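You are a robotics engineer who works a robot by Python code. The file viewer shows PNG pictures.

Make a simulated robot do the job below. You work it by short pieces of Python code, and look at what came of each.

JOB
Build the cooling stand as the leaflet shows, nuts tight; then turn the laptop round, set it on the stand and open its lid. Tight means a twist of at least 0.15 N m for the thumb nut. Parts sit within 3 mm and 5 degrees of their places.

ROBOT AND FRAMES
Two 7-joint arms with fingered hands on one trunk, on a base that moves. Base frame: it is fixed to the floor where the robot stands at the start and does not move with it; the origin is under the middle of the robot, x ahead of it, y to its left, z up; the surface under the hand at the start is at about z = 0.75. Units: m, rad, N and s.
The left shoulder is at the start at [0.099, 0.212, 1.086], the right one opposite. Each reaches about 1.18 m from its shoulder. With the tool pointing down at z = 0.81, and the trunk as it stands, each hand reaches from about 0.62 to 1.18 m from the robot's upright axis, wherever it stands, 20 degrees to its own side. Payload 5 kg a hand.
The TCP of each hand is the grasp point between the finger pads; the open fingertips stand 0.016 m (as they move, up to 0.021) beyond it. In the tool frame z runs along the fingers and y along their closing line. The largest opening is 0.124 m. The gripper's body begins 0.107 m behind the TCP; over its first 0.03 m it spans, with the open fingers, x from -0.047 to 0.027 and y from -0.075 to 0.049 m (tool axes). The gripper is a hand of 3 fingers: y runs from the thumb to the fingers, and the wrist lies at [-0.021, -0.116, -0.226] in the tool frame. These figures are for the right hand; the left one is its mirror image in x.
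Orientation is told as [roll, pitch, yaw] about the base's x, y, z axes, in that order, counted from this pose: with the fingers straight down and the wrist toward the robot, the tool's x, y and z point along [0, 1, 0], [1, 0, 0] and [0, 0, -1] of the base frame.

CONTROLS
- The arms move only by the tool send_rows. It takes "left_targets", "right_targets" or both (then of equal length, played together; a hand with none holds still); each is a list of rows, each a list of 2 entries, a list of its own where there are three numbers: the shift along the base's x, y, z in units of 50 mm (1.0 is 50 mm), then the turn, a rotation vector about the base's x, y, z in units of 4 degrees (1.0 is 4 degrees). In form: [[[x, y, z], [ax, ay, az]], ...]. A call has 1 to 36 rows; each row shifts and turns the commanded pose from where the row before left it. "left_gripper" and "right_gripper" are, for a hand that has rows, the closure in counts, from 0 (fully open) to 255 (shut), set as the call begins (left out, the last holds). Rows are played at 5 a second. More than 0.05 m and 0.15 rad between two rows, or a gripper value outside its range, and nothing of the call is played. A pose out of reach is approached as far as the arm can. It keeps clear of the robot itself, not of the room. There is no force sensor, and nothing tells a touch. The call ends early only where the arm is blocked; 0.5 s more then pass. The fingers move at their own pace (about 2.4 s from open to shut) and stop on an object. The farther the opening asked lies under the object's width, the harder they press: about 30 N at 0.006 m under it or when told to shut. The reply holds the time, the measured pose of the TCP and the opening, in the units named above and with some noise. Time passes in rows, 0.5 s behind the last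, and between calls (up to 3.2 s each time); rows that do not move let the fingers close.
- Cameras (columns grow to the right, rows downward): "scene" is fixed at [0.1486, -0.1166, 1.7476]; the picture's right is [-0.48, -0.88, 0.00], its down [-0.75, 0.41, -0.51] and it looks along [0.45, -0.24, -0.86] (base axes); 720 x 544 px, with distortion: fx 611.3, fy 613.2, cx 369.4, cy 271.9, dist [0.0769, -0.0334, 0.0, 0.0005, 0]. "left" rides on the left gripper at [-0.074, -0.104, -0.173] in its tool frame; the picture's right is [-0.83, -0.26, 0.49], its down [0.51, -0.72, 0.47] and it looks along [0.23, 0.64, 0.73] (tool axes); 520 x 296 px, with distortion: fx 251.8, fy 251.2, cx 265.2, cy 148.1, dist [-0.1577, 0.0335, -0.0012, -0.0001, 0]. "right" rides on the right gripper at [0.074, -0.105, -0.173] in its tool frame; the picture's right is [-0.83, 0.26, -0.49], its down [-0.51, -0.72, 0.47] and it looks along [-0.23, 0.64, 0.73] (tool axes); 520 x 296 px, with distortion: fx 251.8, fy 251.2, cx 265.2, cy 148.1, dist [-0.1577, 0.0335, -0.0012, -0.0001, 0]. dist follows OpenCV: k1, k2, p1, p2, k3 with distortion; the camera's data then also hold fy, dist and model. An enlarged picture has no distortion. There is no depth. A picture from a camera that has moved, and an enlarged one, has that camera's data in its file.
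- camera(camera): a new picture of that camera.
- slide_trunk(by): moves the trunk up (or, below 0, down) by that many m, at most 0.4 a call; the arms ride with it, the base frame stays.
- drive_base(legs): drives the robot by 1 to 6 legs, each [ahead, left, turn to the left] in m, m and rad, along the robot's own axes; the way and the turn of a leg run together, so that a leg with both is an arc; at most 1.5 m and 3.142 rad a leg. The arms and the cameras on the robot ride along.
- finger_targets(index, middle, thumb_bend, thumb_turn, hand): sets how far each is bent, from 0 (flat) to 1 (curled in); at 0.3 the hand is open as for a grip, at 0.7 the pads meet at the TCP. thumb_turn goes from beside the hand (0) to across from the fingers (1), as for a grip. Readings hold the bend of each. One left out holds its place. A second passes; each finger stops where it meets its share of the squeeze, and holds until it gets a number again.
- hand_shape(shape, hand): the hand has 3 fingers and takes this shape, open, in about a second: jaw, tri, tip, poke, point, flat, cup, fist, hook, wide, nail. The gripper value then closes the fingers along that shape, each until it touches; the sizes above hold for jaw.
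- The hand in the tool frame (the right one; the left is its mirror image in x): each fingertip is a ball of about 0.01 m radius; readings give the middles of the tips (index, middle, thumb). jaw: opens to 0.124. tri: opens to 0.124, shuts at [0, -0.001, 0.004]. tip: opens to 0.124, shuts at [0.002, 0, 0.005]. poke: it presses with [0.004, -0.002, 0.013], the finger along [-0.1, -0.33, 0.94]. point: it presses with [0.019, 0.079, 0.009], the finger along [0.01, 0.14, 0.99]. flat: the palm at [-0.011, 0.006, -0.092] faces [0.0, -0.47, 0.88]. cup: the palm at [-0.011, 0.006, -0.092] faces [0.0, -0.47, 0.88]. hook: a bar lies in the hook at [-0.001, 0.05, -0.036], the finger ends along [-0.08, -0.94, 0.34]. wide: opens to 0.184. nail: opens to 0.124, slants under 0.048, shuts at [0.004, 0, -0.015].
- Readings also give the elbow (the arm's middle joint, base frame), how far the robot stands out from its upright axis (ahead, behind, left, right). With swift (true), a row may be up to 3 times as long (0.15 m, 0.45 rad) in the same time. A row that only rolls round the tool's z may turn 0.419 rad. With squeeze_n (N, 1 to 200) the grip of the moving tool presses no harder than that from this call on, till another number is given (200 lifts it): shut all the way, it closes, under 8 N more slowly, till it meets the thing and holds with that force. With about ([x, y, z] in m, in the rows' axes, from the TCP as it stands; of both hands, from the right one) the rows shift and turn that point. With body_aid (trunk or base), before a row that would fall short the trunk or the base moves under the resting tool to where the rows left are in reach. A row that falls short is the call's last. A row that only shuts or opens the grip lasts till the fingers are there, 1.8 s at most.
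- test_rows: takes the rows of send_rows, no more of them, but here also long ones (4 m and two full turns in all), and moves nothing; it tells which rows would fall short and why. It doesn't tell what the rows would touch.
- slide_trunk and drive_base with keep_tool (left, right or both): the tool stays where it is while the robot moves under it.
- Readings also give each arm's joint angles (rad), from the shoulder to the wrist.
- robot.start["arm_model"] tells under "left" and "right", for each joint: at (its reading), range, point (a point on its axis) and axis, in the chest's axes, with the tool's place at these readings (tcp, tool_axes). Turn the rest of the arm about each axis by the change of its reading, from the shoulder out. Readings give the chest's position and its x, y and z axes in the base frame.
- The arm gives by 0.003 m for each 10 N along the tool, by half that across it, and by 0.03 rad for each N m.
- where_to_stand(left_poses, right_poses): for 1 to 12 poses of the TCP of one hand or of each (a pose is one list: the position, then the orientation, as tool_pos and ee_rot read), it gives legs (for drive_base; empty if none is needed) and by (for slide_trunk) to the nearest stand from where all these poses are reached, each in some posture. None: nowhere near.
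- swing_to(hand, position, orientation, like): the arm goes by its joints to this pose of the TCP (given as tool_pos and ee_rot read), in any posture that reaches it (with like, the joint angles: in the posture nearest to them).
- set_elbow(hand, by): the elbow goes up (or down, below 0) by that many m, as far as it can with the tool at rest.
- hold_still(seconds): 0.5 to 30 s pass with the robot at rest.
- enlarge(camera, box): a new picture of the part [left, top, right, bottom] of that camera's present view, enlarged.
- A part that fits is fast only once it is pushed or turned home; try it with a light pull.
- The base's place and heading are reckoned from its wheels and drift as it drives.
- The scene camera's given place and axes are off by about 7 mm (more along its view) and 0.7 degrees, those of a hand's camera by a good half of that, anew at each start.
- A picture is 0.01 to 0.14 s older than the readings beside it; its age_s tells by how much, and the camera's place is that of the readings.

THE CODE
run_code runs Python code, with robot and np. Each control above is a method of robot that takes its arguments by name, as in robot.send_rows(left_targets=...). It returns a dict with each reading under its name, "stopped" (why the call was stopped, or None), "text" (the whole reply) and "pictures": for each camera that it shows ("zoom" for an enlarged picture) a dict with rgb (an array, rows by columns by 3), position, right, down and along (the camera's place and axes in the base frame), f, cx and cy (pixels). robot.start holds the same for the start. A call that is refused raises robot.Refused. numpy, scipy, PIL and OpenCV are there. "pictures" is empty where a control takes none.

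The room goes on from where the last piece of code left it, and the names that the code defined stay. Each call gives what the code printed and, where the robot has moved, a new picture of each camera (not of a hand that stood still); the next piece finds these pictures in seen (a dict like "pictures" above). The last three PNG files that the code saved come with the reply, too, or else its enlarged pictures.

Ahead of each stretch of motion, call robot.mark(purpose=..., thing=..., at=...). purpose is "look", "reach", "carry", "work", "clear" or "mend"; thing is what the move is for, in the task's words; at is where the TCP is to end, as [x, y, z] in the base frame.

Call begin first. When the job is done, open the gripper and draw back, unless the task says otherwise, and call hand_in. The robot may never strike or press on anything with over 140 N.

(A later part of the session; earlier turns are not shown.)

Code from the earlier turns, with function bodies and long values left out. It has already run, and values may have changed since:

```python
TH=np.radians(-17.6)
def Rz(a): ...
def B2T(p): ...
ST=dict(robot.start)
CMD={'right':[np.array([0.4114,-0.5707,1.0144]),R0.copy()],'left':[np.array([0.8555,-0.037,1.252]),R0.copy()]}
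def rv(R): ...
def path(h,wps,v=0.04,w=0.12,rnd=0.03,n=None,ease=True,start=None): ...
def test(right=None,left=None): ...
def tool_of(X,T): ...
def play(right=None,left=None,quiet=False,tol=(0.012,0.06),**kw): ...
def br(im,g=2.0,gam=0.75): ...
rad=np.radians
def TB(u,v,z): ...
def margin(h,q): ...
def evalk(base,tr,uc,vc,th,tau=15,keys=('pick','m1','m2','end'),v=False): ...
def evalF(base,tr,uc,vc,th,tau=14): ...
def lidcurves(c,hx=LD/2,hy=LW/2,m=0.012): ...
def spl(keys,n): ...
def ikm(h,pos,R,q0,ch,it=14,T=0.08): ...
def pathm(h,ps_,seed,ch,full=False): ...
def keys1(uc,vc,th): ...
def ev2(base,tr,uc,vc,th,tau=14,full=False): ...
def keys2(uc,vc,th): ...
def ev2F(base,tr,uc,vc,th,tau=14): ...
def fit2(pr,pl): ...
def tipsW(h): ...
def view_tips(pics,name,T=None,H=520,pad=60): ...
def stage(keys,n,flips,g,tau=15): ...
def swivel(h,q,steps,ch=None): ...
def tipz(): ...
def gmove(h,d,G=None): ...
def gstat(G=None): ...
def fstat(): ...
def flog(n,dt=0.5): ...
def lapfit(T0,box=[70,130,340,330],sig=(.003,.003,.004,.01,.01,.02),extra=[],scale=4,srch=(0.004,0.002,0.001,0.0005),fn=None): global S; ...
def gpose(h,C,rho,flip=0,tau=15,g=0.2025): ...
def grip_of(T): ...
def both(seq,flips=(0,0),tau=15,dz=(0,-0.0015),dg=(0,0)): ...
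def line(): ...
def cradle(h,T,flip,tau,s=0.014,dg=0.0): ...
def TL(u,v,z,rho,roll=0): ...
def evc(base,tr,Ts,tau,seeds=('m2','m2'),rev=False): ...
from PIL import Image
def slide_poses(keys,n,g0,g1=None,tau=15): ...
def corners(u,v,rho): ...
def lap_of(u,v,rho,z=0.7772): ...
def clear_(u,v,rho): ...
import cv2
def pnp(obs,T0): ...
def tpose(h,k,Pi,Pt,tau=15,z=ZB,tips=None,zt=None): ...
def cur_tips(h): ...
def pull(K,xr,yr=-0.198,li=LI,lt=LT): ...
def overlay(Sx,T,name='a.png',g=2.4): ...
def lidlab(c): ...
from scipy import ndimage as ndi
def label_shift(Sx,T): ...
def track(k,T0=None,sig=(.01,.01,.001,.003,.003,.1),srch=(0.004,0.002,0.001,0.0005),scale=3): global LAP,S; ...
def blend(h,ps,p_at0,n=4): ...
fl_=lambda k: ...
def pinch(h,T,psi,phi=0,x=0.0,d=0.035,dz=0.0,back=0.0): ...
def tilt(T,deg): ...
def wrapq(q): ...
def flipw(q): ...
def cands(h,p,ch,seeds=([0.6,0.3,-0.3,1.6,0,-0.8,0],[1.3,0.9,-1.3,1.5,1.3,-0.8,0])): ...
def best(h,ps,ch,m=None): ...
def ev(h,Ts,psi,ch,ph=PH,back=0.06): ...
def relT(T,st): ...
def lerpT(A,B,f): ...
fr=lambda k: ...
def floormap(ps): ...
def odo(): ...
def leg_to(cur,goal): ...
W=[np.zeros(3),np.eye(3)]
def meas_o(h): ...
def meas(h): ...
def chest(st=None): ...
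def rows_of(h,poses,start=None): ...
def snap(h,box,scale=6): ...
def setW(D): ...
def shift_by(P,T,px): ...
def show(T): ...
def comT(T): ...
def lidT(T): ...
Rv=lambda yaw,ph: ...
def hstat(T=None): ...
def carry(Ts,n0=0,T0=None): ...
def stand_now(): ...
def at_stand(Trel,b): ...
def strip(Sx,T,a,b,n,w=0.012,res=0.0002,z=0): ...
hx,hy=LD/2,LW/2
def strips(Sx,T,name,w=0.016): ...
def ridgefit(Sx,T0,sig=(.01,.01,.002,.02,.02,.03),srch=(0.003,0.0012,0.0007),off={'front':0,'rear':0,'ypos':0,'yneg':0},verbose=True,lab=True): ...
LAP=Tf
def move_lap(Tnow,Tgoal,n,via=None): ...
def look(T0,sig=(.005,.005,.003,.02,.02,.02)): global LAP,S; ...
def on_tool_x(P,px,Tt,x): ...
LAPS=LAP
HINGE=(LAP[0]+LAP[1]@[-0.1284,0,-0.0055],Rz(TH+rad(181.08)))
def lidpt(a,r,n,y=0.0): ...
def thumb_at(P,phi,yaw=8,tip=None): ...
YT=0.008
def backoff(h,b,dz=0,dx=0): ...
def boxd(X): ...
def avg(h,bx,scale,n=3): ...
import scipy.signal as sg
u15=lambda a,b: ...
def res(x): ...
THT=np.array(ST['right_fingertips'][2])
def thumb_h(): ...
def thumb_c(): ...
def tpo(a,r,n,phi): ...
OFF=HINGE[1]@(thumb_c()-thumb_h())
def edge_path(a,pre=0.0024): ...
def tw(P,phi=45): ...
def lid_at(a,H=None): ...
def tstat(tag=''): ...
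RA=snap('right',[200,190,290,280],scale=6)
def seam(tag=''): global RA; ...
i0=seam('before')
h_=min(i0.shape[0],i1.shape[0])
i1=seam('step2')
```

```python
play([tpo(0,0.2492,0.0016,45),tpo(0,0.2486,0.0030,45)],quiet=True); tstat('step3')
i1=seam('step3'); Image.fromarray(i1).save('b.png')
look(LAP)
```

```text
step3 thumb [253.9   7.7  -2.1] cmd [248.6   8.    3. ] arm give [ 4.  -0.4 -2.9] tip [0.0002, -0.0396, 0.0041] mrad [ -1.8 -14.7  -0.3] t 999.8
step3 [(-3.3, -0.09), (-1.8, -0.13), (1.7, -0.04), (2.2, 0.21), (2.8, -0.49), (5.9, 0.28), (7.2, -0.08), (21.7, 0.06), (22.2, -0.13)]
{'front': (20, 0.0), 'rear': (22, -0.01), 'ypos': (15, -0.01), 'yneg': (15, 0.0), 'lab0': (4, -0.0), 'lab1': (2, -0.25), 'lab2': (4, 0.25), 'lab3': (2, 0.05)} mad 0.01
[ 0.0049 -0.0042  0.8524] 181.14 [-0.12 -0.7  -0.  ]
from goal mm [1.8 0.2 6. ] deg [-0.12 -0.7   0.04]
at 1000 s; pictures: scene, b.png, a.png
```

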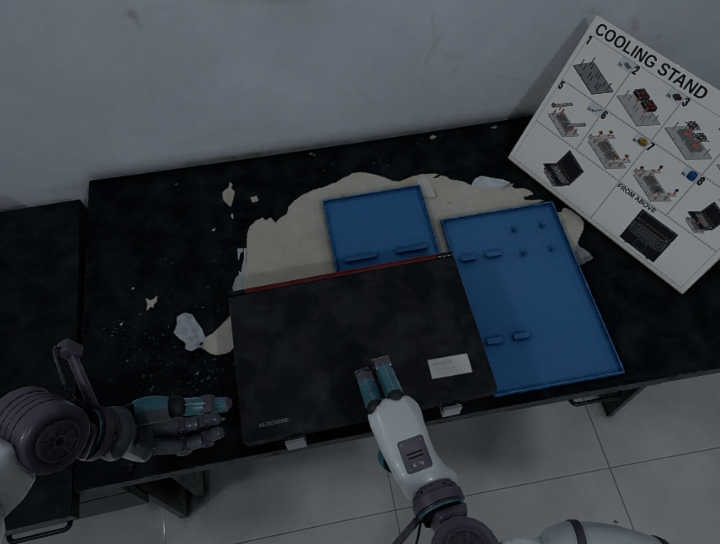

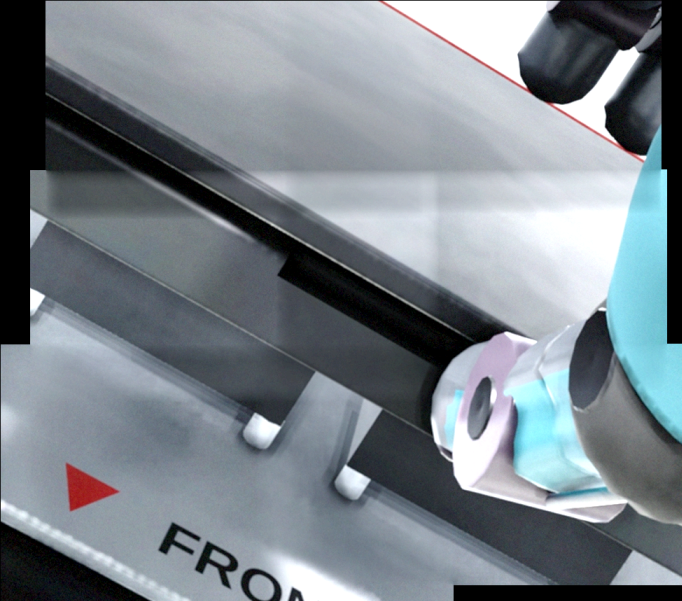

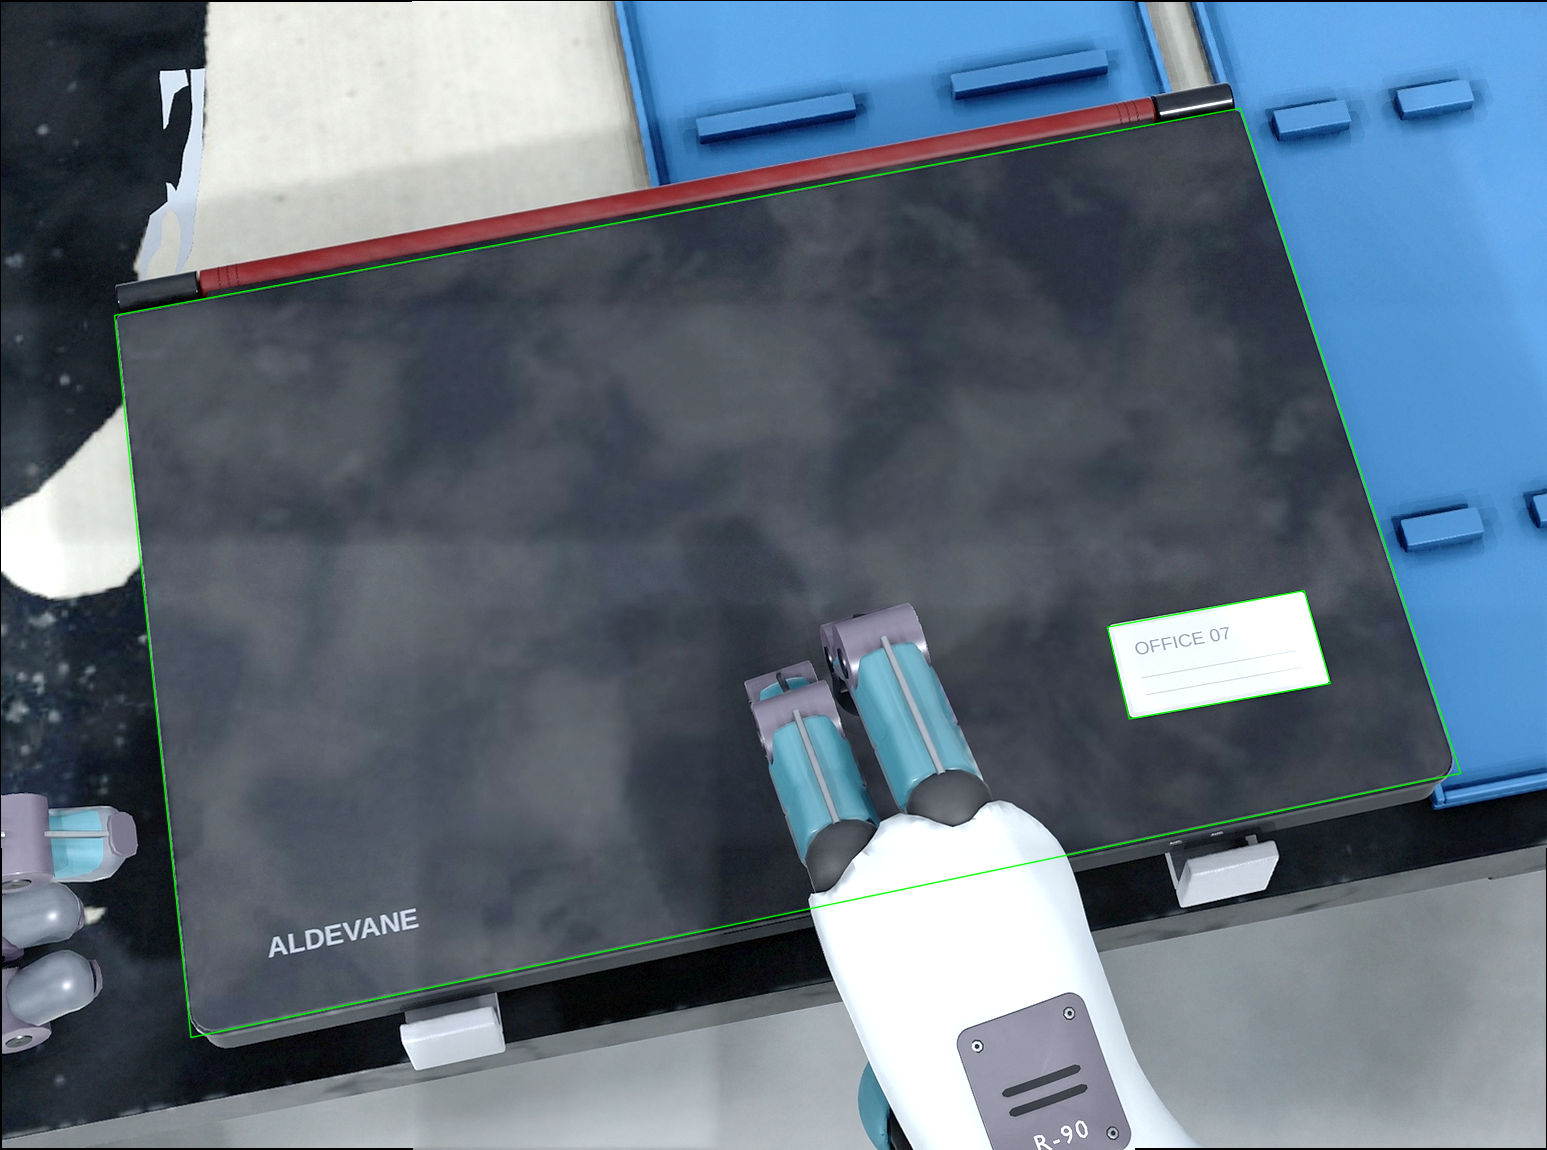

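```python
H0=HINGE; HINGE=(H0[0]+Rz(TH)@[0.0017,0,0],H0[1])
A=[2.7,3.3,4.1,5.1,6.4,8,10,12.5,15,17.5,20,22,23.3,24]
Rr=np.interp(A,[2.3,4,8,24],[0.2507,0.2515,0.2517,0.2510])
pr=[tpo(a,r,-0.007,45) for a,r in zip(A,Rr)]; print(np.array(rows_of('right',pr))[:3,0].round(3),test(pr)[:30])
robot.mark(purpose='work',thing='laptop lid',at=[float(x) for x in W[1].T@(pr[-1][0]-W[0])])
play(pr,quiet=True); tstat('24')
m=thumb_h(); print('thumb r,a',np.hypot(m[0],m[2]),np.degrees(np.arctan2(m[2],m[0])))
S=snap('scene',[195,215,525,465],scale=4); overlay(S,lid_at(22.5),'a.png')
RA=snap('right',[0,60,420,296],scale=3); Image.fromarray(br(RA['rgb'],4)).save('b.png')
```

```text
[[-0.012  0.003  0.037]
 [-0.004  0.001  0.053]
 [-0.004  0.001  0.071]] every row is in reach
right fi
24 thumb [231.5   6.7  93.9] cmd [232.1   8.   95.7] arm give [-0.4 -1.  -1.7] tip [0.0005, -0.037, 0.0037] mrad [-1.8 -2.6 -1.7] t 1003.1
thumb r,a 0.249781471641139 22.086909397223835
at 1003 s; pictures: scene, right, a.png, b.png
```

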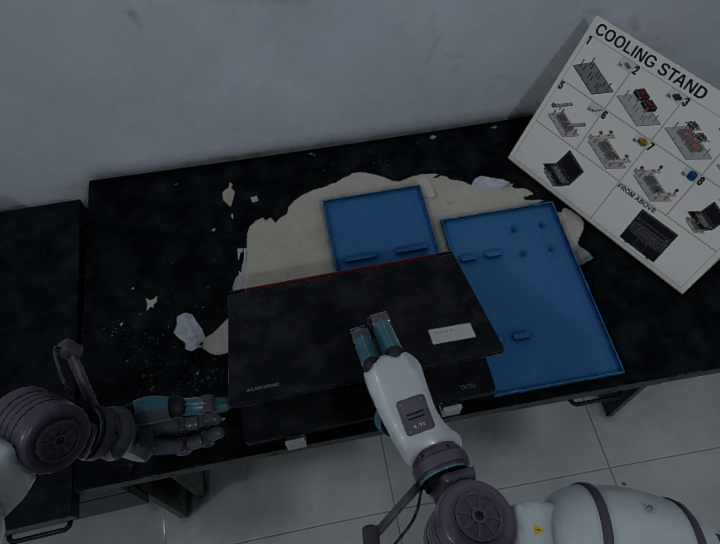

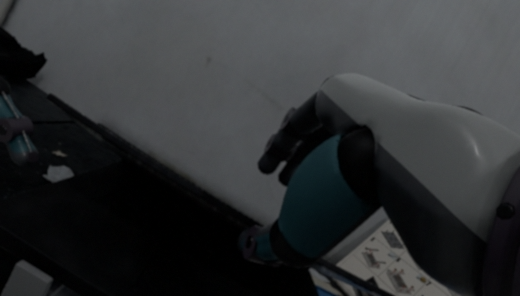

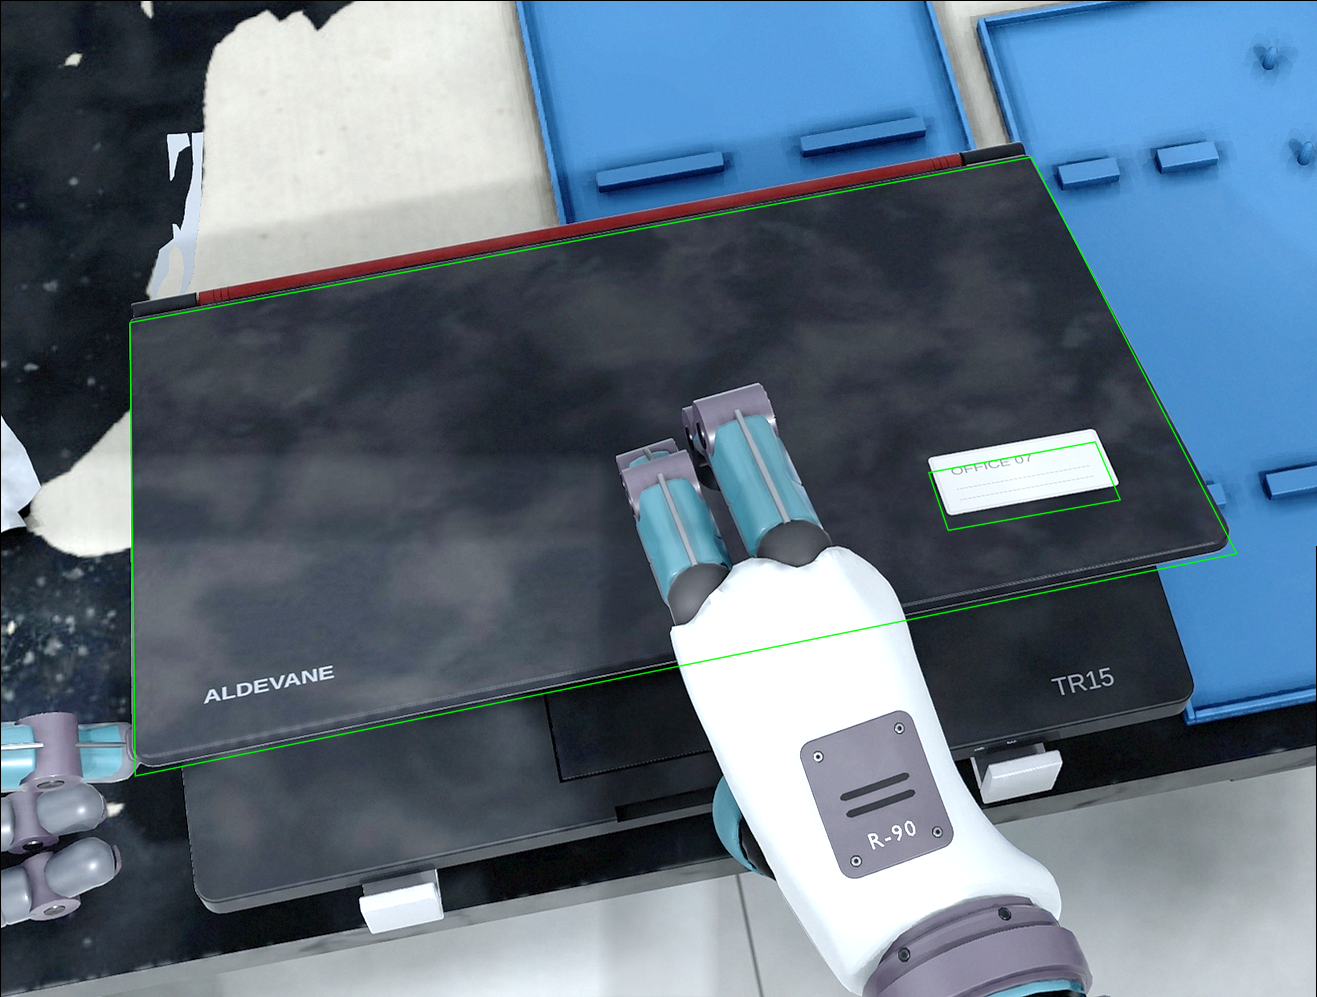

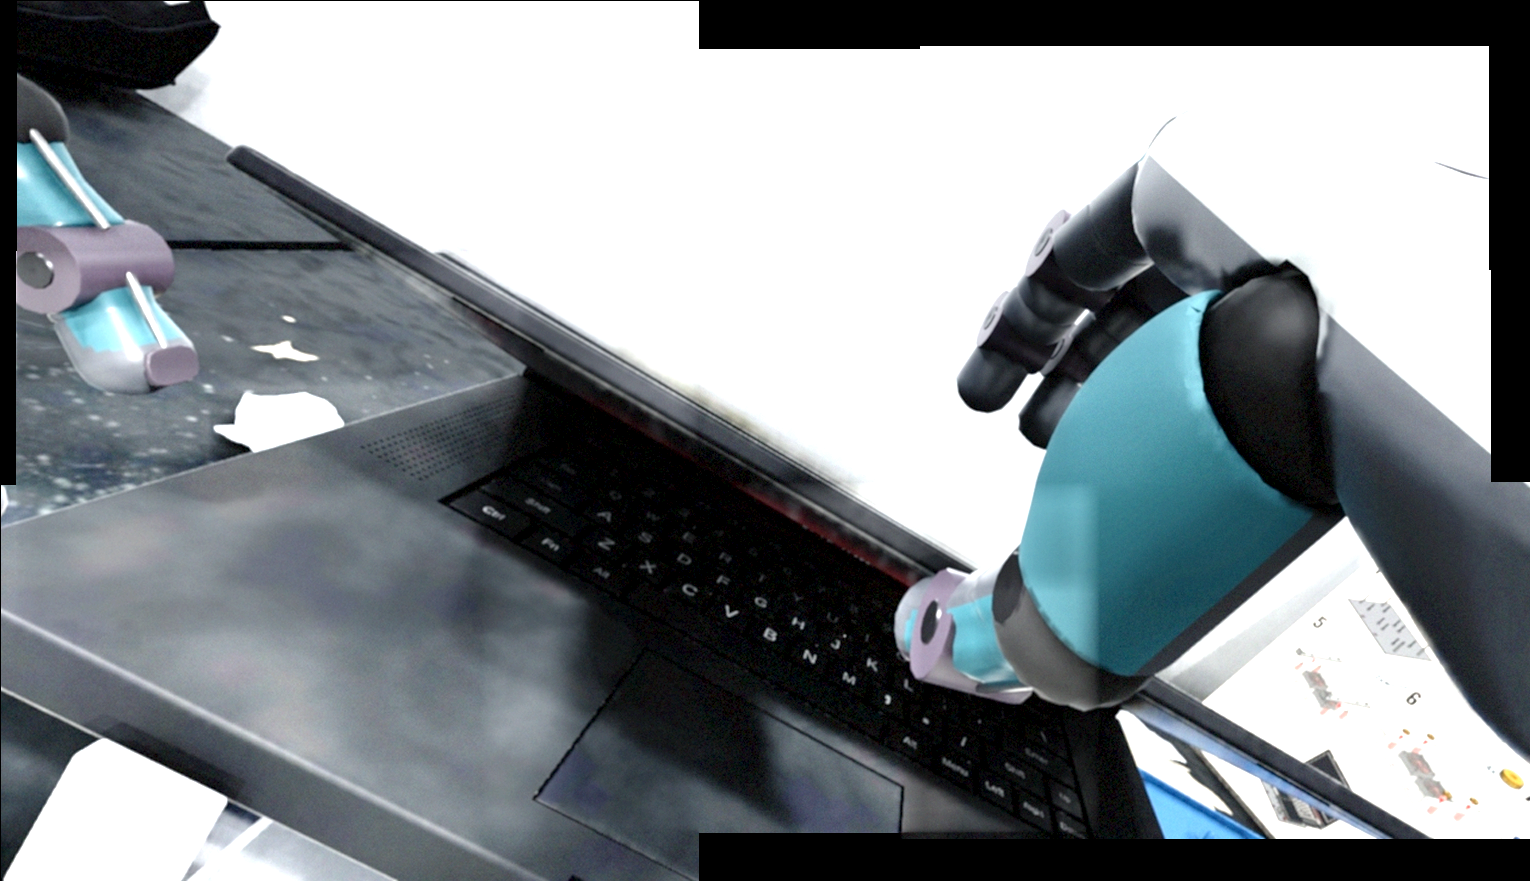

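```python
S=snap('scene',[205,235,525,465],scale=5)
T0=label_shift(S,lid_at(24.3)); Tl_=ridgefit(S,lid_at(24.3),sig=(.004,.004,.004,.03,.03,.02),srch=(0.002,0.001,0.0007)); overlay(S,Tl_,'a.png')
ax=Tl_[0]+Tl_[1]@[-0.1284,0,-0.0055]; print('lid angle',np.degrees(np.arcsin(Tl_[1][2,0])).round(2),'hinge',B2T(ax).round(4),'was',B2T(H0[0]).round(4))
def baseprof(Sx):
    Tb=(TB(-0.0012,-0.0045,0.8440),Rz(TH+rad(1.04))); out=[]
    for y0,y1 in ((0.14,0.17),(0.05,0.09),(-0.17,-0.14)):
        im,d=strip(Sx,Tb,(-0.1233,y0,0),(-0.1233,y1,0),(-1,0,0),w=0.012,res=0.0001); pf=ndi.gaussian_filter1d(im.astype(float).mean((1,2)),1); gr=np.gradient(np.log(pf+2)); pk,_=sg.find_peaks(abs(gr),height=0.015)
        print('front y',y0,[(round(float(1000*d[i]),1),round(float(gr[i]),2)) for i in pk])
    for s_ in (1,-1):
        im,d=strip(Sx,Tb,(-0.11,s_*0.192,0),(-0.085,s_*0.192,0),(0,s_,0),w=0.006,res=0.0001); pf=ndi.gaussian_filter1d(im.astype(float).mean((1,2)),1); gr=np.gradient(np.log(pf+2)); pk,_=sg.find_peaks(abs(gr),height=0.03)
        print('side',s_,[(round(float(1000*d[i]),1),round(float(gr[i]),2)) for i in pk])
    im,d=strip(Sx,Tb,(-0.1233,0.2,0),(-0.1233,-0.2,0),(-1,0,0),w=0.02,res=0.0001); im=cv2.resize(br(im,3),(1500,400)); im[200,::6]=(0,255,0); return im
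Image.fromarray(baseprof(S)).save('b.png')
```

```text
no label
{'front': (17, 0.09), 'rear': (22, 0.0), 'ypos': (15, -0.02), 'yneg': (15, 0.0), 'lab0': (0, 9.0), 'lab1': (2, -0.24), 'lab2': (4, 0.09), 'lab3': (2, 0.14)} mad 0.09
lid angle 23.7 hinge [ 0.1248 -0.0016  0.846 ] was [ 0.1222 -0.002   0.8454]
front y 0.14 [(-3.0, 0.1), (-2.0, -0.11), (-1.5, 0.14), (-0.9, -0.02), (2.1, 0.03), (2.9, -0.59), (3.2, 0.22), (3.6, -0.02), (7.4, 0.02), (8.4, 0.02)]
front y 0.05 [(-3.7, -0.03), (-3.1, 0.15), (-2.2, -0.15), (-1.5, 0.16), (-0.9, -0.02), (2.0, 0.03), (2.7, -0.54), (3.2, 0.12)]
front y -0.17 [(-3.8, -0.04), (-3.2, 0.22), (-2.3, -0.29), (-1.9, 0.26), (-1.2, -0.02), (1.7, 0.04), (2.4, -0.42), (2.9, 0.11)]
side 1 [(-1.1, 0.03), (-0.6, -0.04), (-0.3, 0.1), (0.3, -0.47), (0.6, 0.15)]
side -1 [(-1.1, -0.14), (-0.7, 0.41), (0.1, -0.03)]
at 1003 s; pictures: a.png, b.png
```

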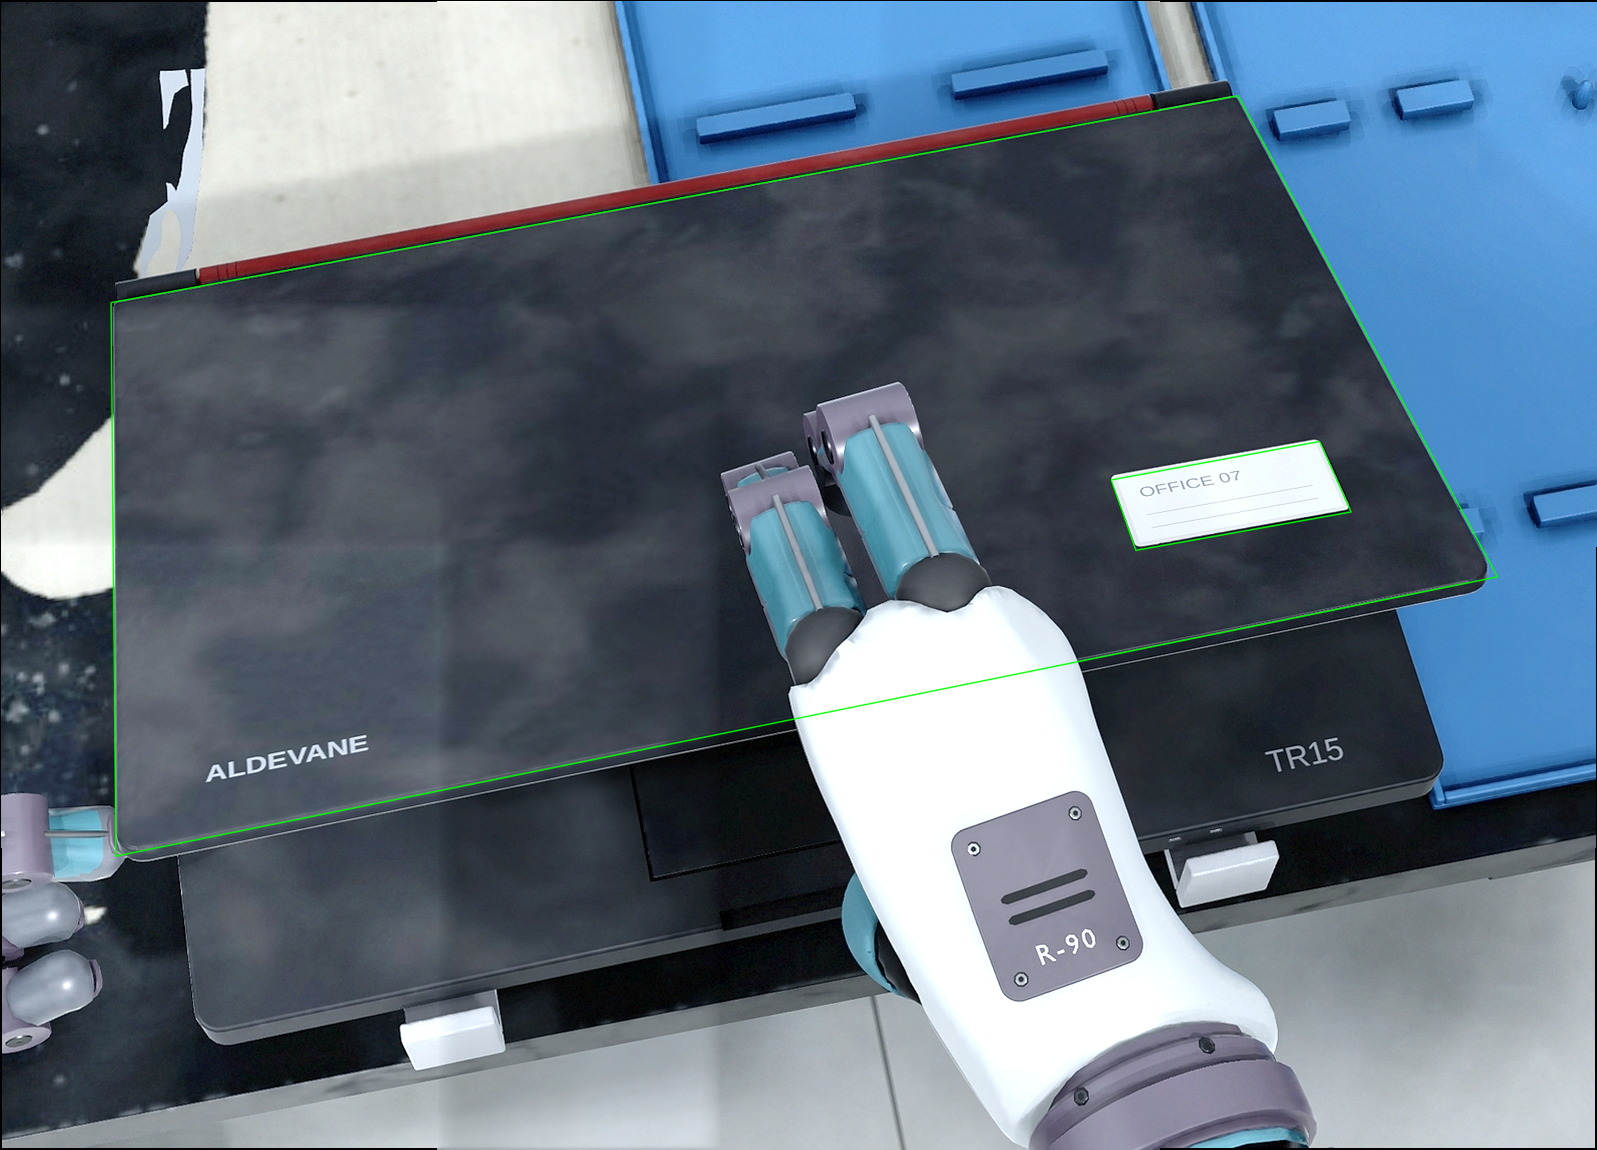

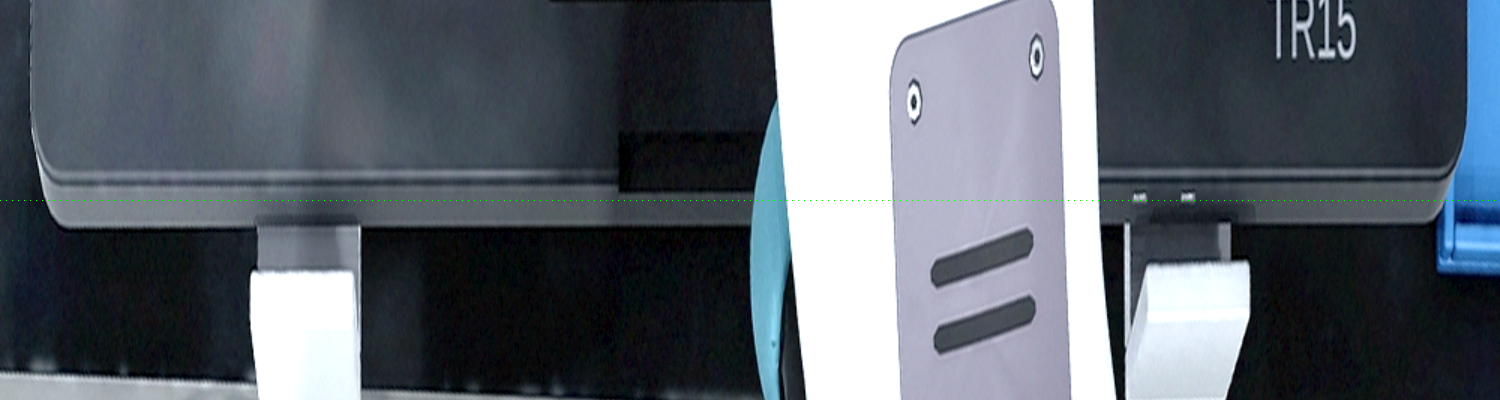

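```python
from PIL import Image
S=snap('scene',[130,130,620,500],scale=3)
Image.fromarray(br(S['rgb'],1.8)).save('a.png')
r=robot.camera(camera='right'); Image.fromarray(br(r['pictures']['right']['rgb'],1.5)).resize((1040,592)).save('b.png')
r=robot.camera(camera='left'); Image.fromarray(br(r['pictures']['left']['rgb'],1.5)).resize((1040,592)).save('c.png')
tstat(); print(OFF, YT, THT, ST['right_fingertips'])
print(HINGE[0], B2T(HINGE[0]))
```

```text
thumb [231.5   6.7  93.9] cmd [232.1   8.   95.7] arm give [-0.4 -1.  -1.7] tip [0.0005, -0.037, 0.0037] mrad [-1.8 -2.6 -1.7] t 1003.1
[ 0.0039 -0.0008 -0.0012] 0.008 [ 0.0002 -0.0372  0.0034] [[0.0077, 0.0359, 0.0045], [-0.0163, 0.036, 0.0055], [0.0005, -0.037, 0.0037]]
[ 0.6233 -0.3215  0.8454] [ 0.1239 -0.002   0.8454]
at 1003 s; pictures: a.png, b.png, c.png
```

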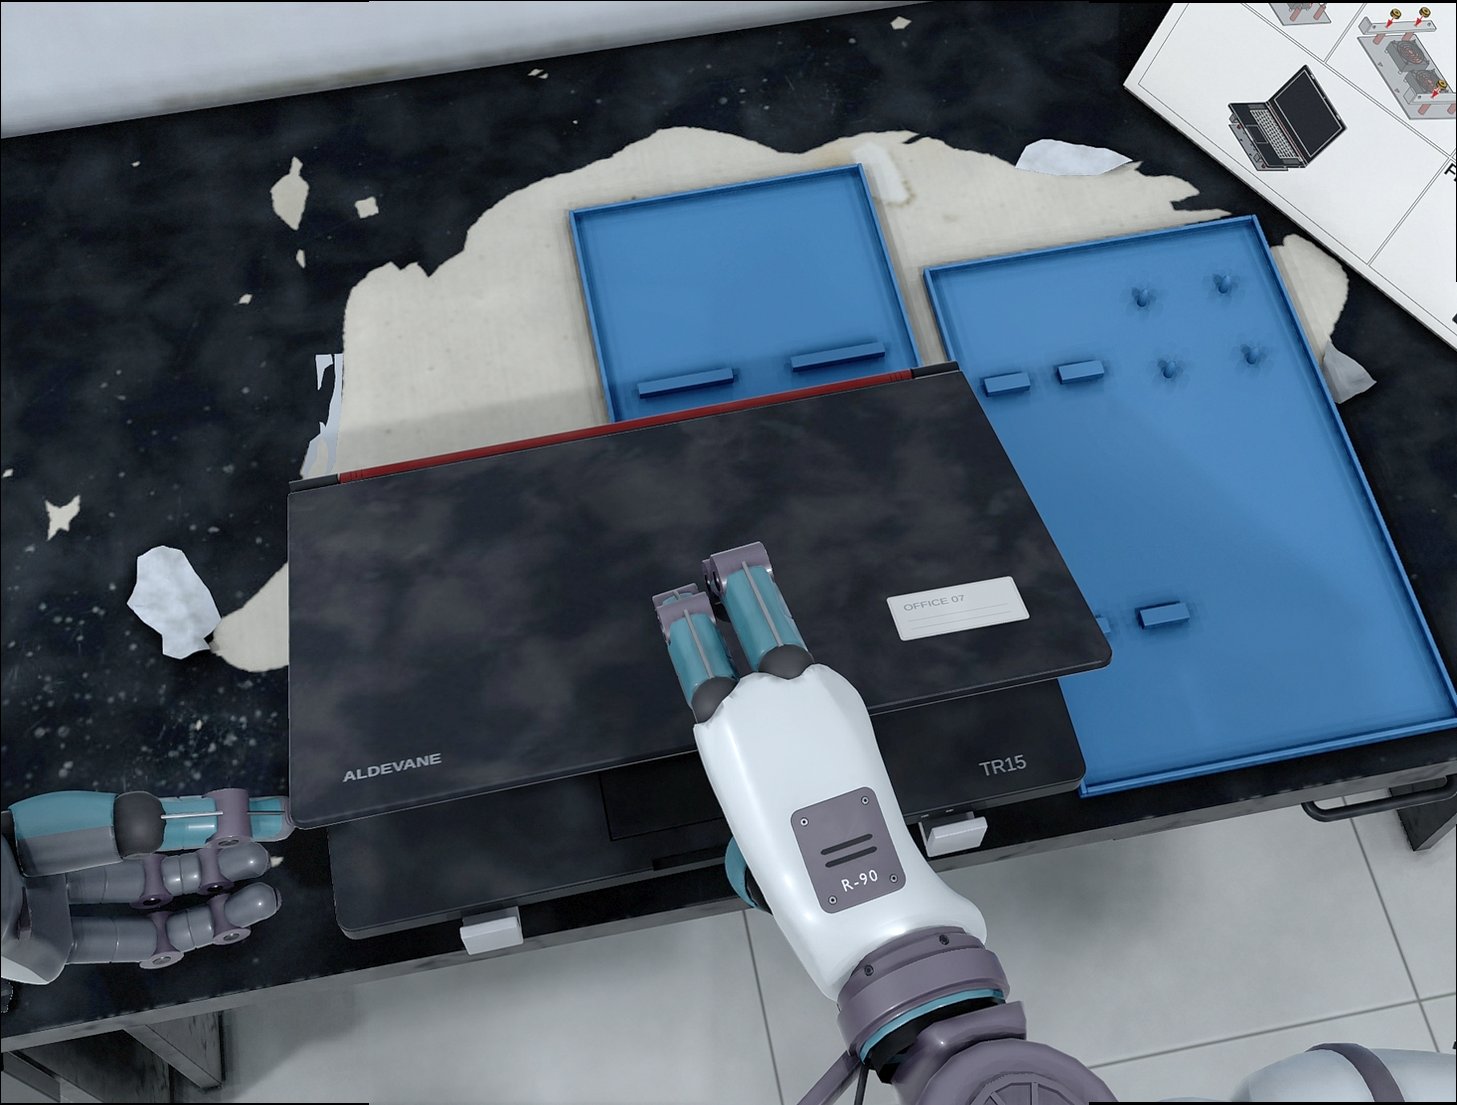

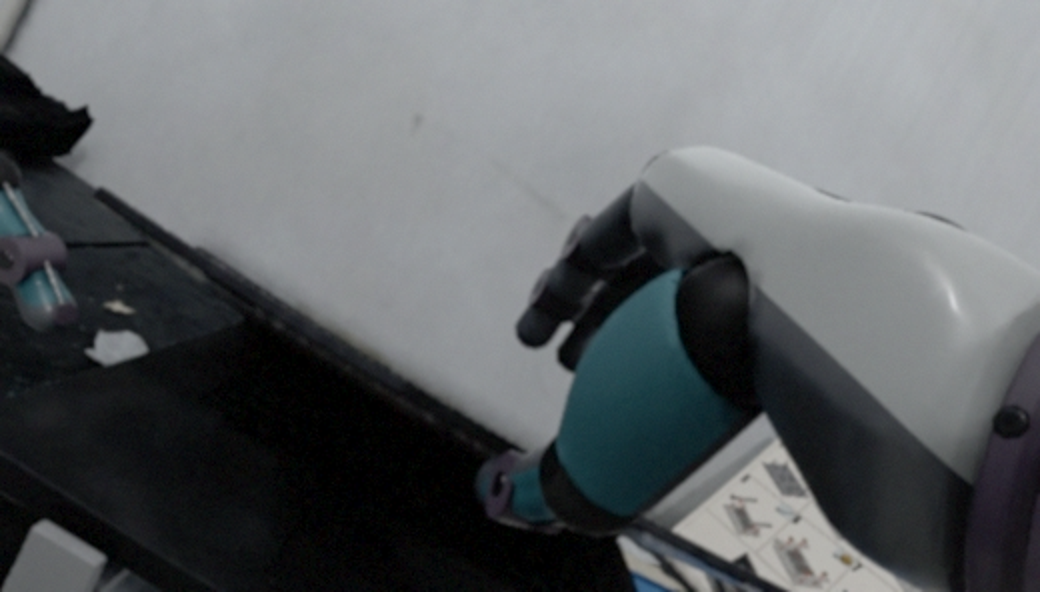

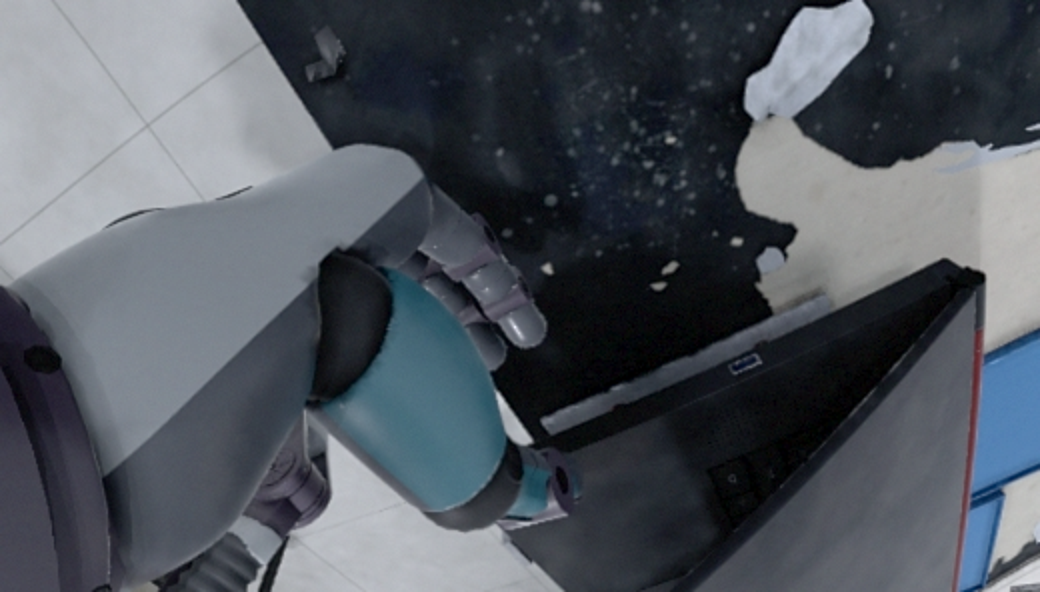

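```python
def arc(a):
    r=np.interp(a,[24,35,50,65],[0.2510,0.2475,0.2445,0.2425]); n=np.interp(a,[24,50],[-0.007,-0.009]); phi=np.interp(a,[24,40,110],[45,47,86])
    return tpo(a,r,n,phi)
As=[25.5,28,31.5,35.5,39.5,43.5,47.5,51.5,55,57,58]
rows=[arc(a) for a in As]
print(test(right=rows+[arc(a) for a in np.arange(62,112,4)]))
od=lambda p:(W[1].T@(p-W[0])).round(4).tolist()
robot.mark(purpose='work',thing='laptop lid',at=od(rows[-1][0]))
play(right=rows,quiet=True); tstat()
m=thumb_h(); print('r',np.hypot(m[0],m[2]),'ang',np.degrees(np.arctan2(m[2],m[0])))
S=snap('scene',[130,130,620,500],scale=3)
Image.fromarray(br(S['rgb'],1.8)).save('a.png')
Sx=snap('scene',[205,235,525,465],scale=5); Image.fromarray(baseprof(Sx)).save('b.png')
r=robot.camera(camera='left'); Image.fromarray(br(r['pictures']['left']['rgb'],1.5)).resize((1040,592)).save('c.png')
```

```text
every row is in reach
right fingertips at the last pose, as now bent (base frame): [[0.771, -0.359, 1.077], [0.767, -0.383, 1.077], [0.698, -0.355, 1.074]]
 thumb [135.7   8.6 200.9] cmd [136.6   8.  201.7] arm give [-0.7  0.1 -0.7] tip [-0.0003, -0.0371, 0.0035] mrad [ 0.1 -0.5  1.2] t 1005.6
r 0.2424701673209513 ang 55.96294484888551
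front y 0.14 [(-3.4, 0.09), (-2.5, -0.11), (-1.9, 0.14), (-1.3, -0.02), (1.6, 0.03), (2.4, -0.6), (2.8, 0.22), (3.2, -0.03), (7.8, 0.02)]
front y 0.05 [(-4.1, -0.03), (-3.5, 0.14), (-2.7, -0.15), (-2.0, 0.14), (-1.3, -0.02), (1.5, 0.03), (2.3, -0.56), (2.7, 0.13), (5.1, 0.02), (5.8, -0.02)]
front y -0.17 [(-9.5, -0.04), (-8.5, 0.02), (-7.0, 0.02), (2.6, -0.02), (3.5, -0.02), (4.4, 0.03), (5.3, 0.02)]
side 1 [(-0.6, -0.04), (-0.2, 0.1), (0.3, -0.48), (0.7, 0.16)]
side -1 []
at 1006 s; pictures: scene, right, a.png, b.png, c.png
```

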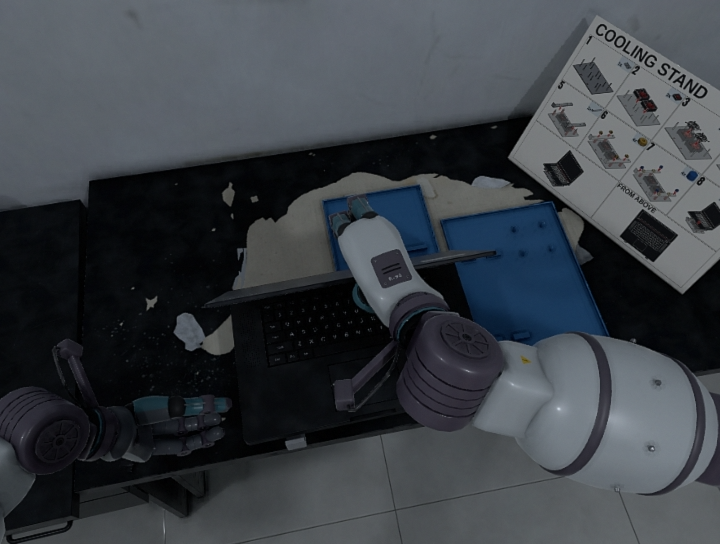

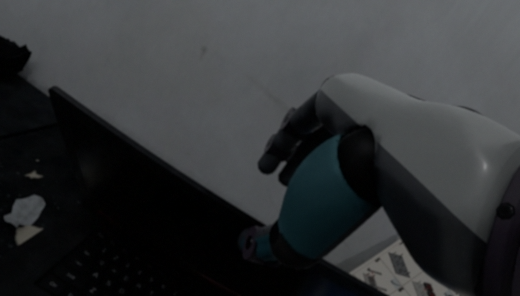

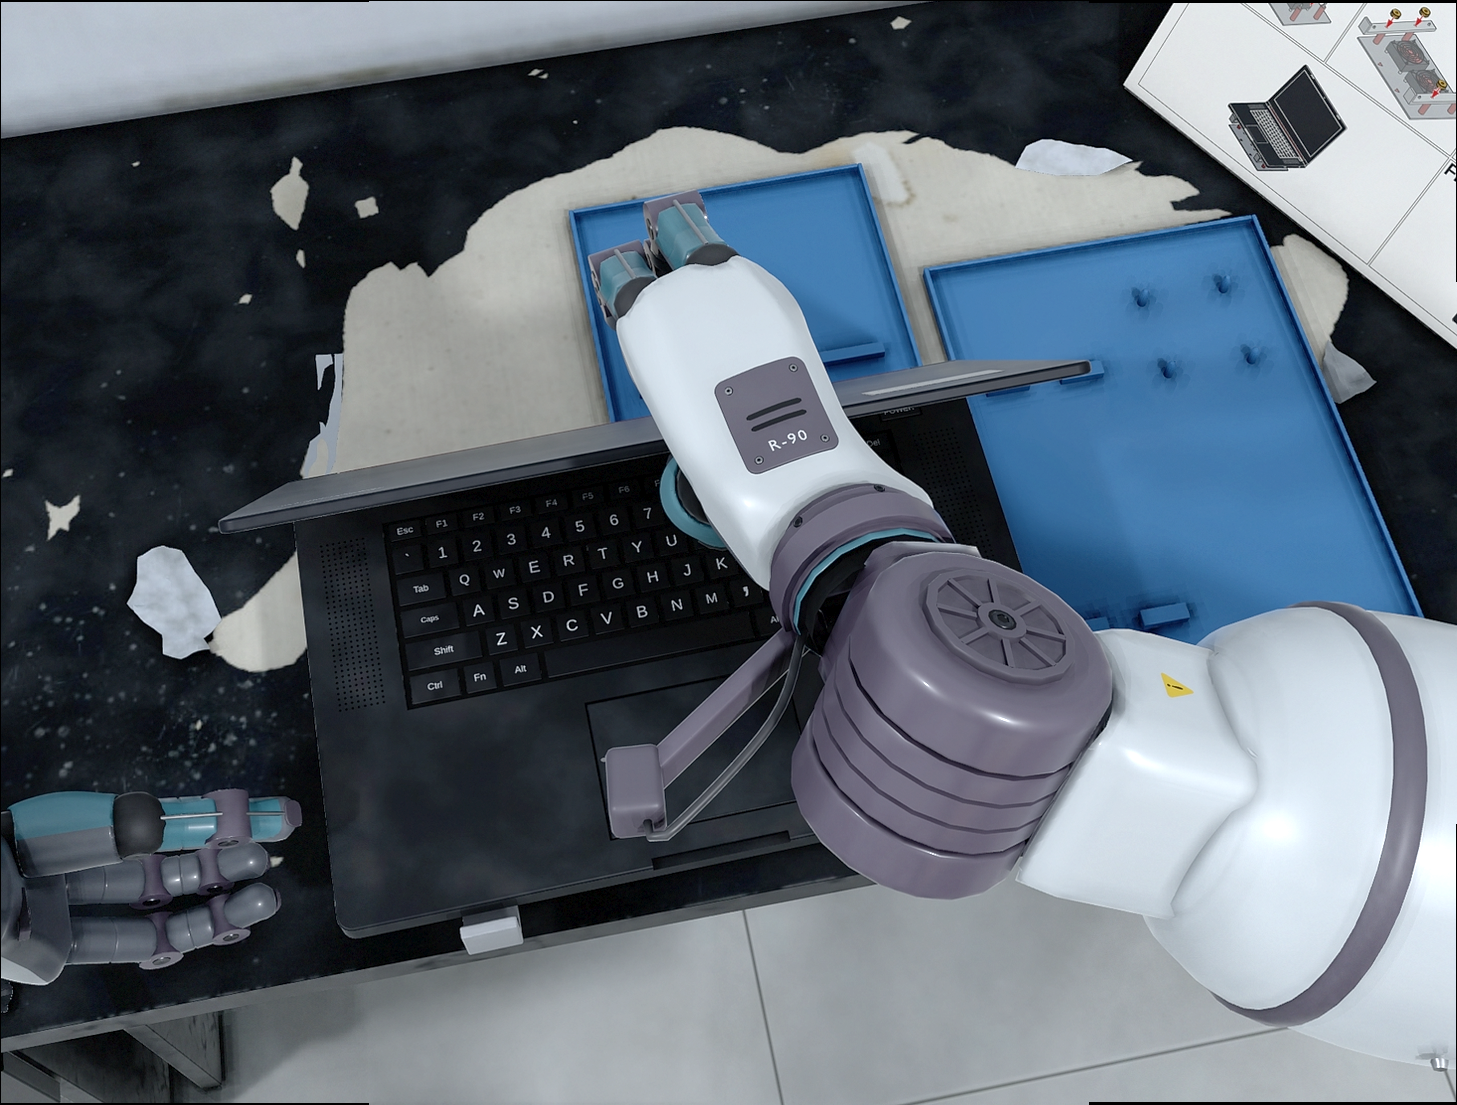

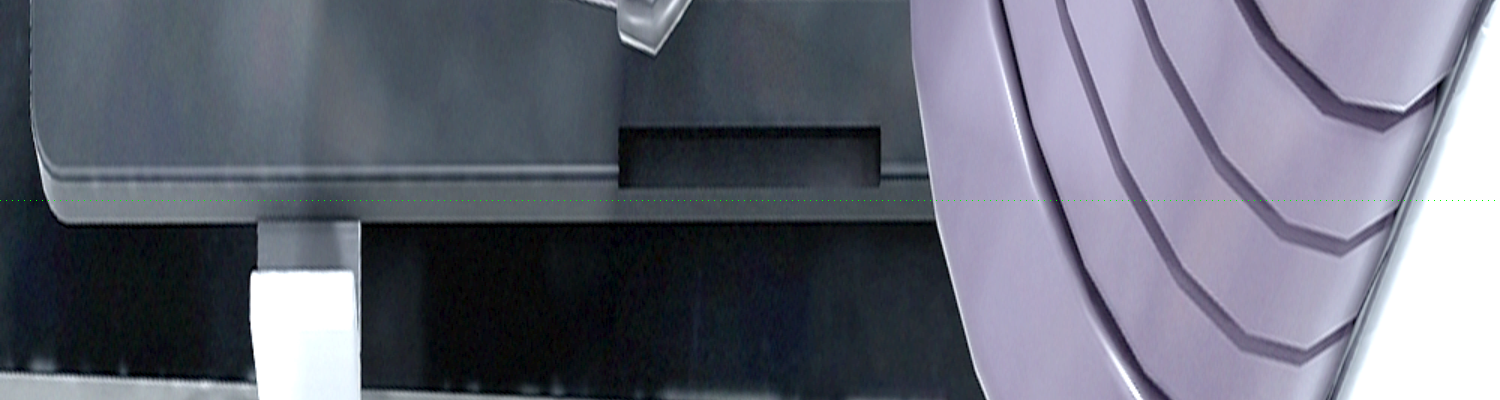

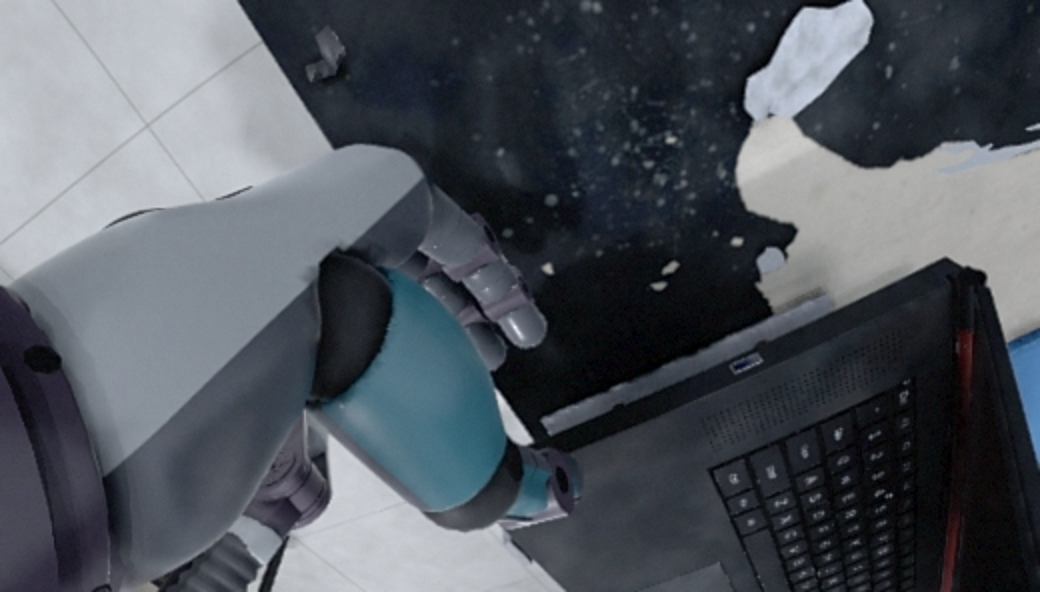

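```python
As=[59.5,62.5,66.5,71,75.5,80,84.5,89,93.5,98,102,105.5,108.3,110]
rows=[arc(a) for a in As]
robot.mark(purpose='work',thing='laptop lid',at=od(rows[-1][0]))
play(right=rows,quiet=True); tstat()
m=thumb_h(); print('r',np.hypot(m[0],m[2]),'ang',np.degrees(np.arctan2(m[2],m[0])))
S=snap('scene',[130,40,620,500],scale=3)
Image.fromarray(br(S['rgb'],1.8)).save('a.png')
Sx=snap('scene',[205,235,525,465],scale=5); Image.fromarray(baseprof(Sx)).save('b.png')
r=robot.camera(camera='left'); Image.fromarray(br(r['pictures']['left']['rgb'],1.5)).resize((1040,592)).save('c.png')
```

```text
thumb [-76.    7.7 229.9] cmd [-74.5   8.  231. ] arm give [-0.3 -0.3 -1.7] tip [0.0, -0.0359, 0.0028] mrad [-3.1 -7.2 -1.5] t 1008.9
r 0.24213251145392303 ang 108.29910383373957
front y 0.14 [(-3.8, 0.08), (-2.8, -0.11), (-2.3, 0.14), (-1.7, -0.02), (1.3, 0.03), (2.1, -0.57), (2.4, 0.2), (2.8, -0.02)]
front y 0.05 [(-4.5, -0.02), (-3.9, 0.12), (-3.1, -0.15), (-2.4, 0.13), (-1.8, -0.02), (1.0, -0.04), (1.4, 0.16), (2.2, -0.69), (2.6, 0.13), (2.9, -0.02), (3.3, 0.02)]
front y -0.17 [(-4.2, 0.05), (-3.4, -0.16), (-2.9, 0.26), (-2.2, -0.02), (0.8, 0.04), (1.4, -0.35), (1.9, 0.09)]
side 1 [(-0.6, -0.05), (-0.2, 0.11), (0.3, -0.47), (0.7, 0.17)]
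side -1 [(-1.2, -0.12), (-0.7, 0.42), (0.0, -0.03)]
at 1009 s; pictures: scene, right, a.png, b.png, c.png
```

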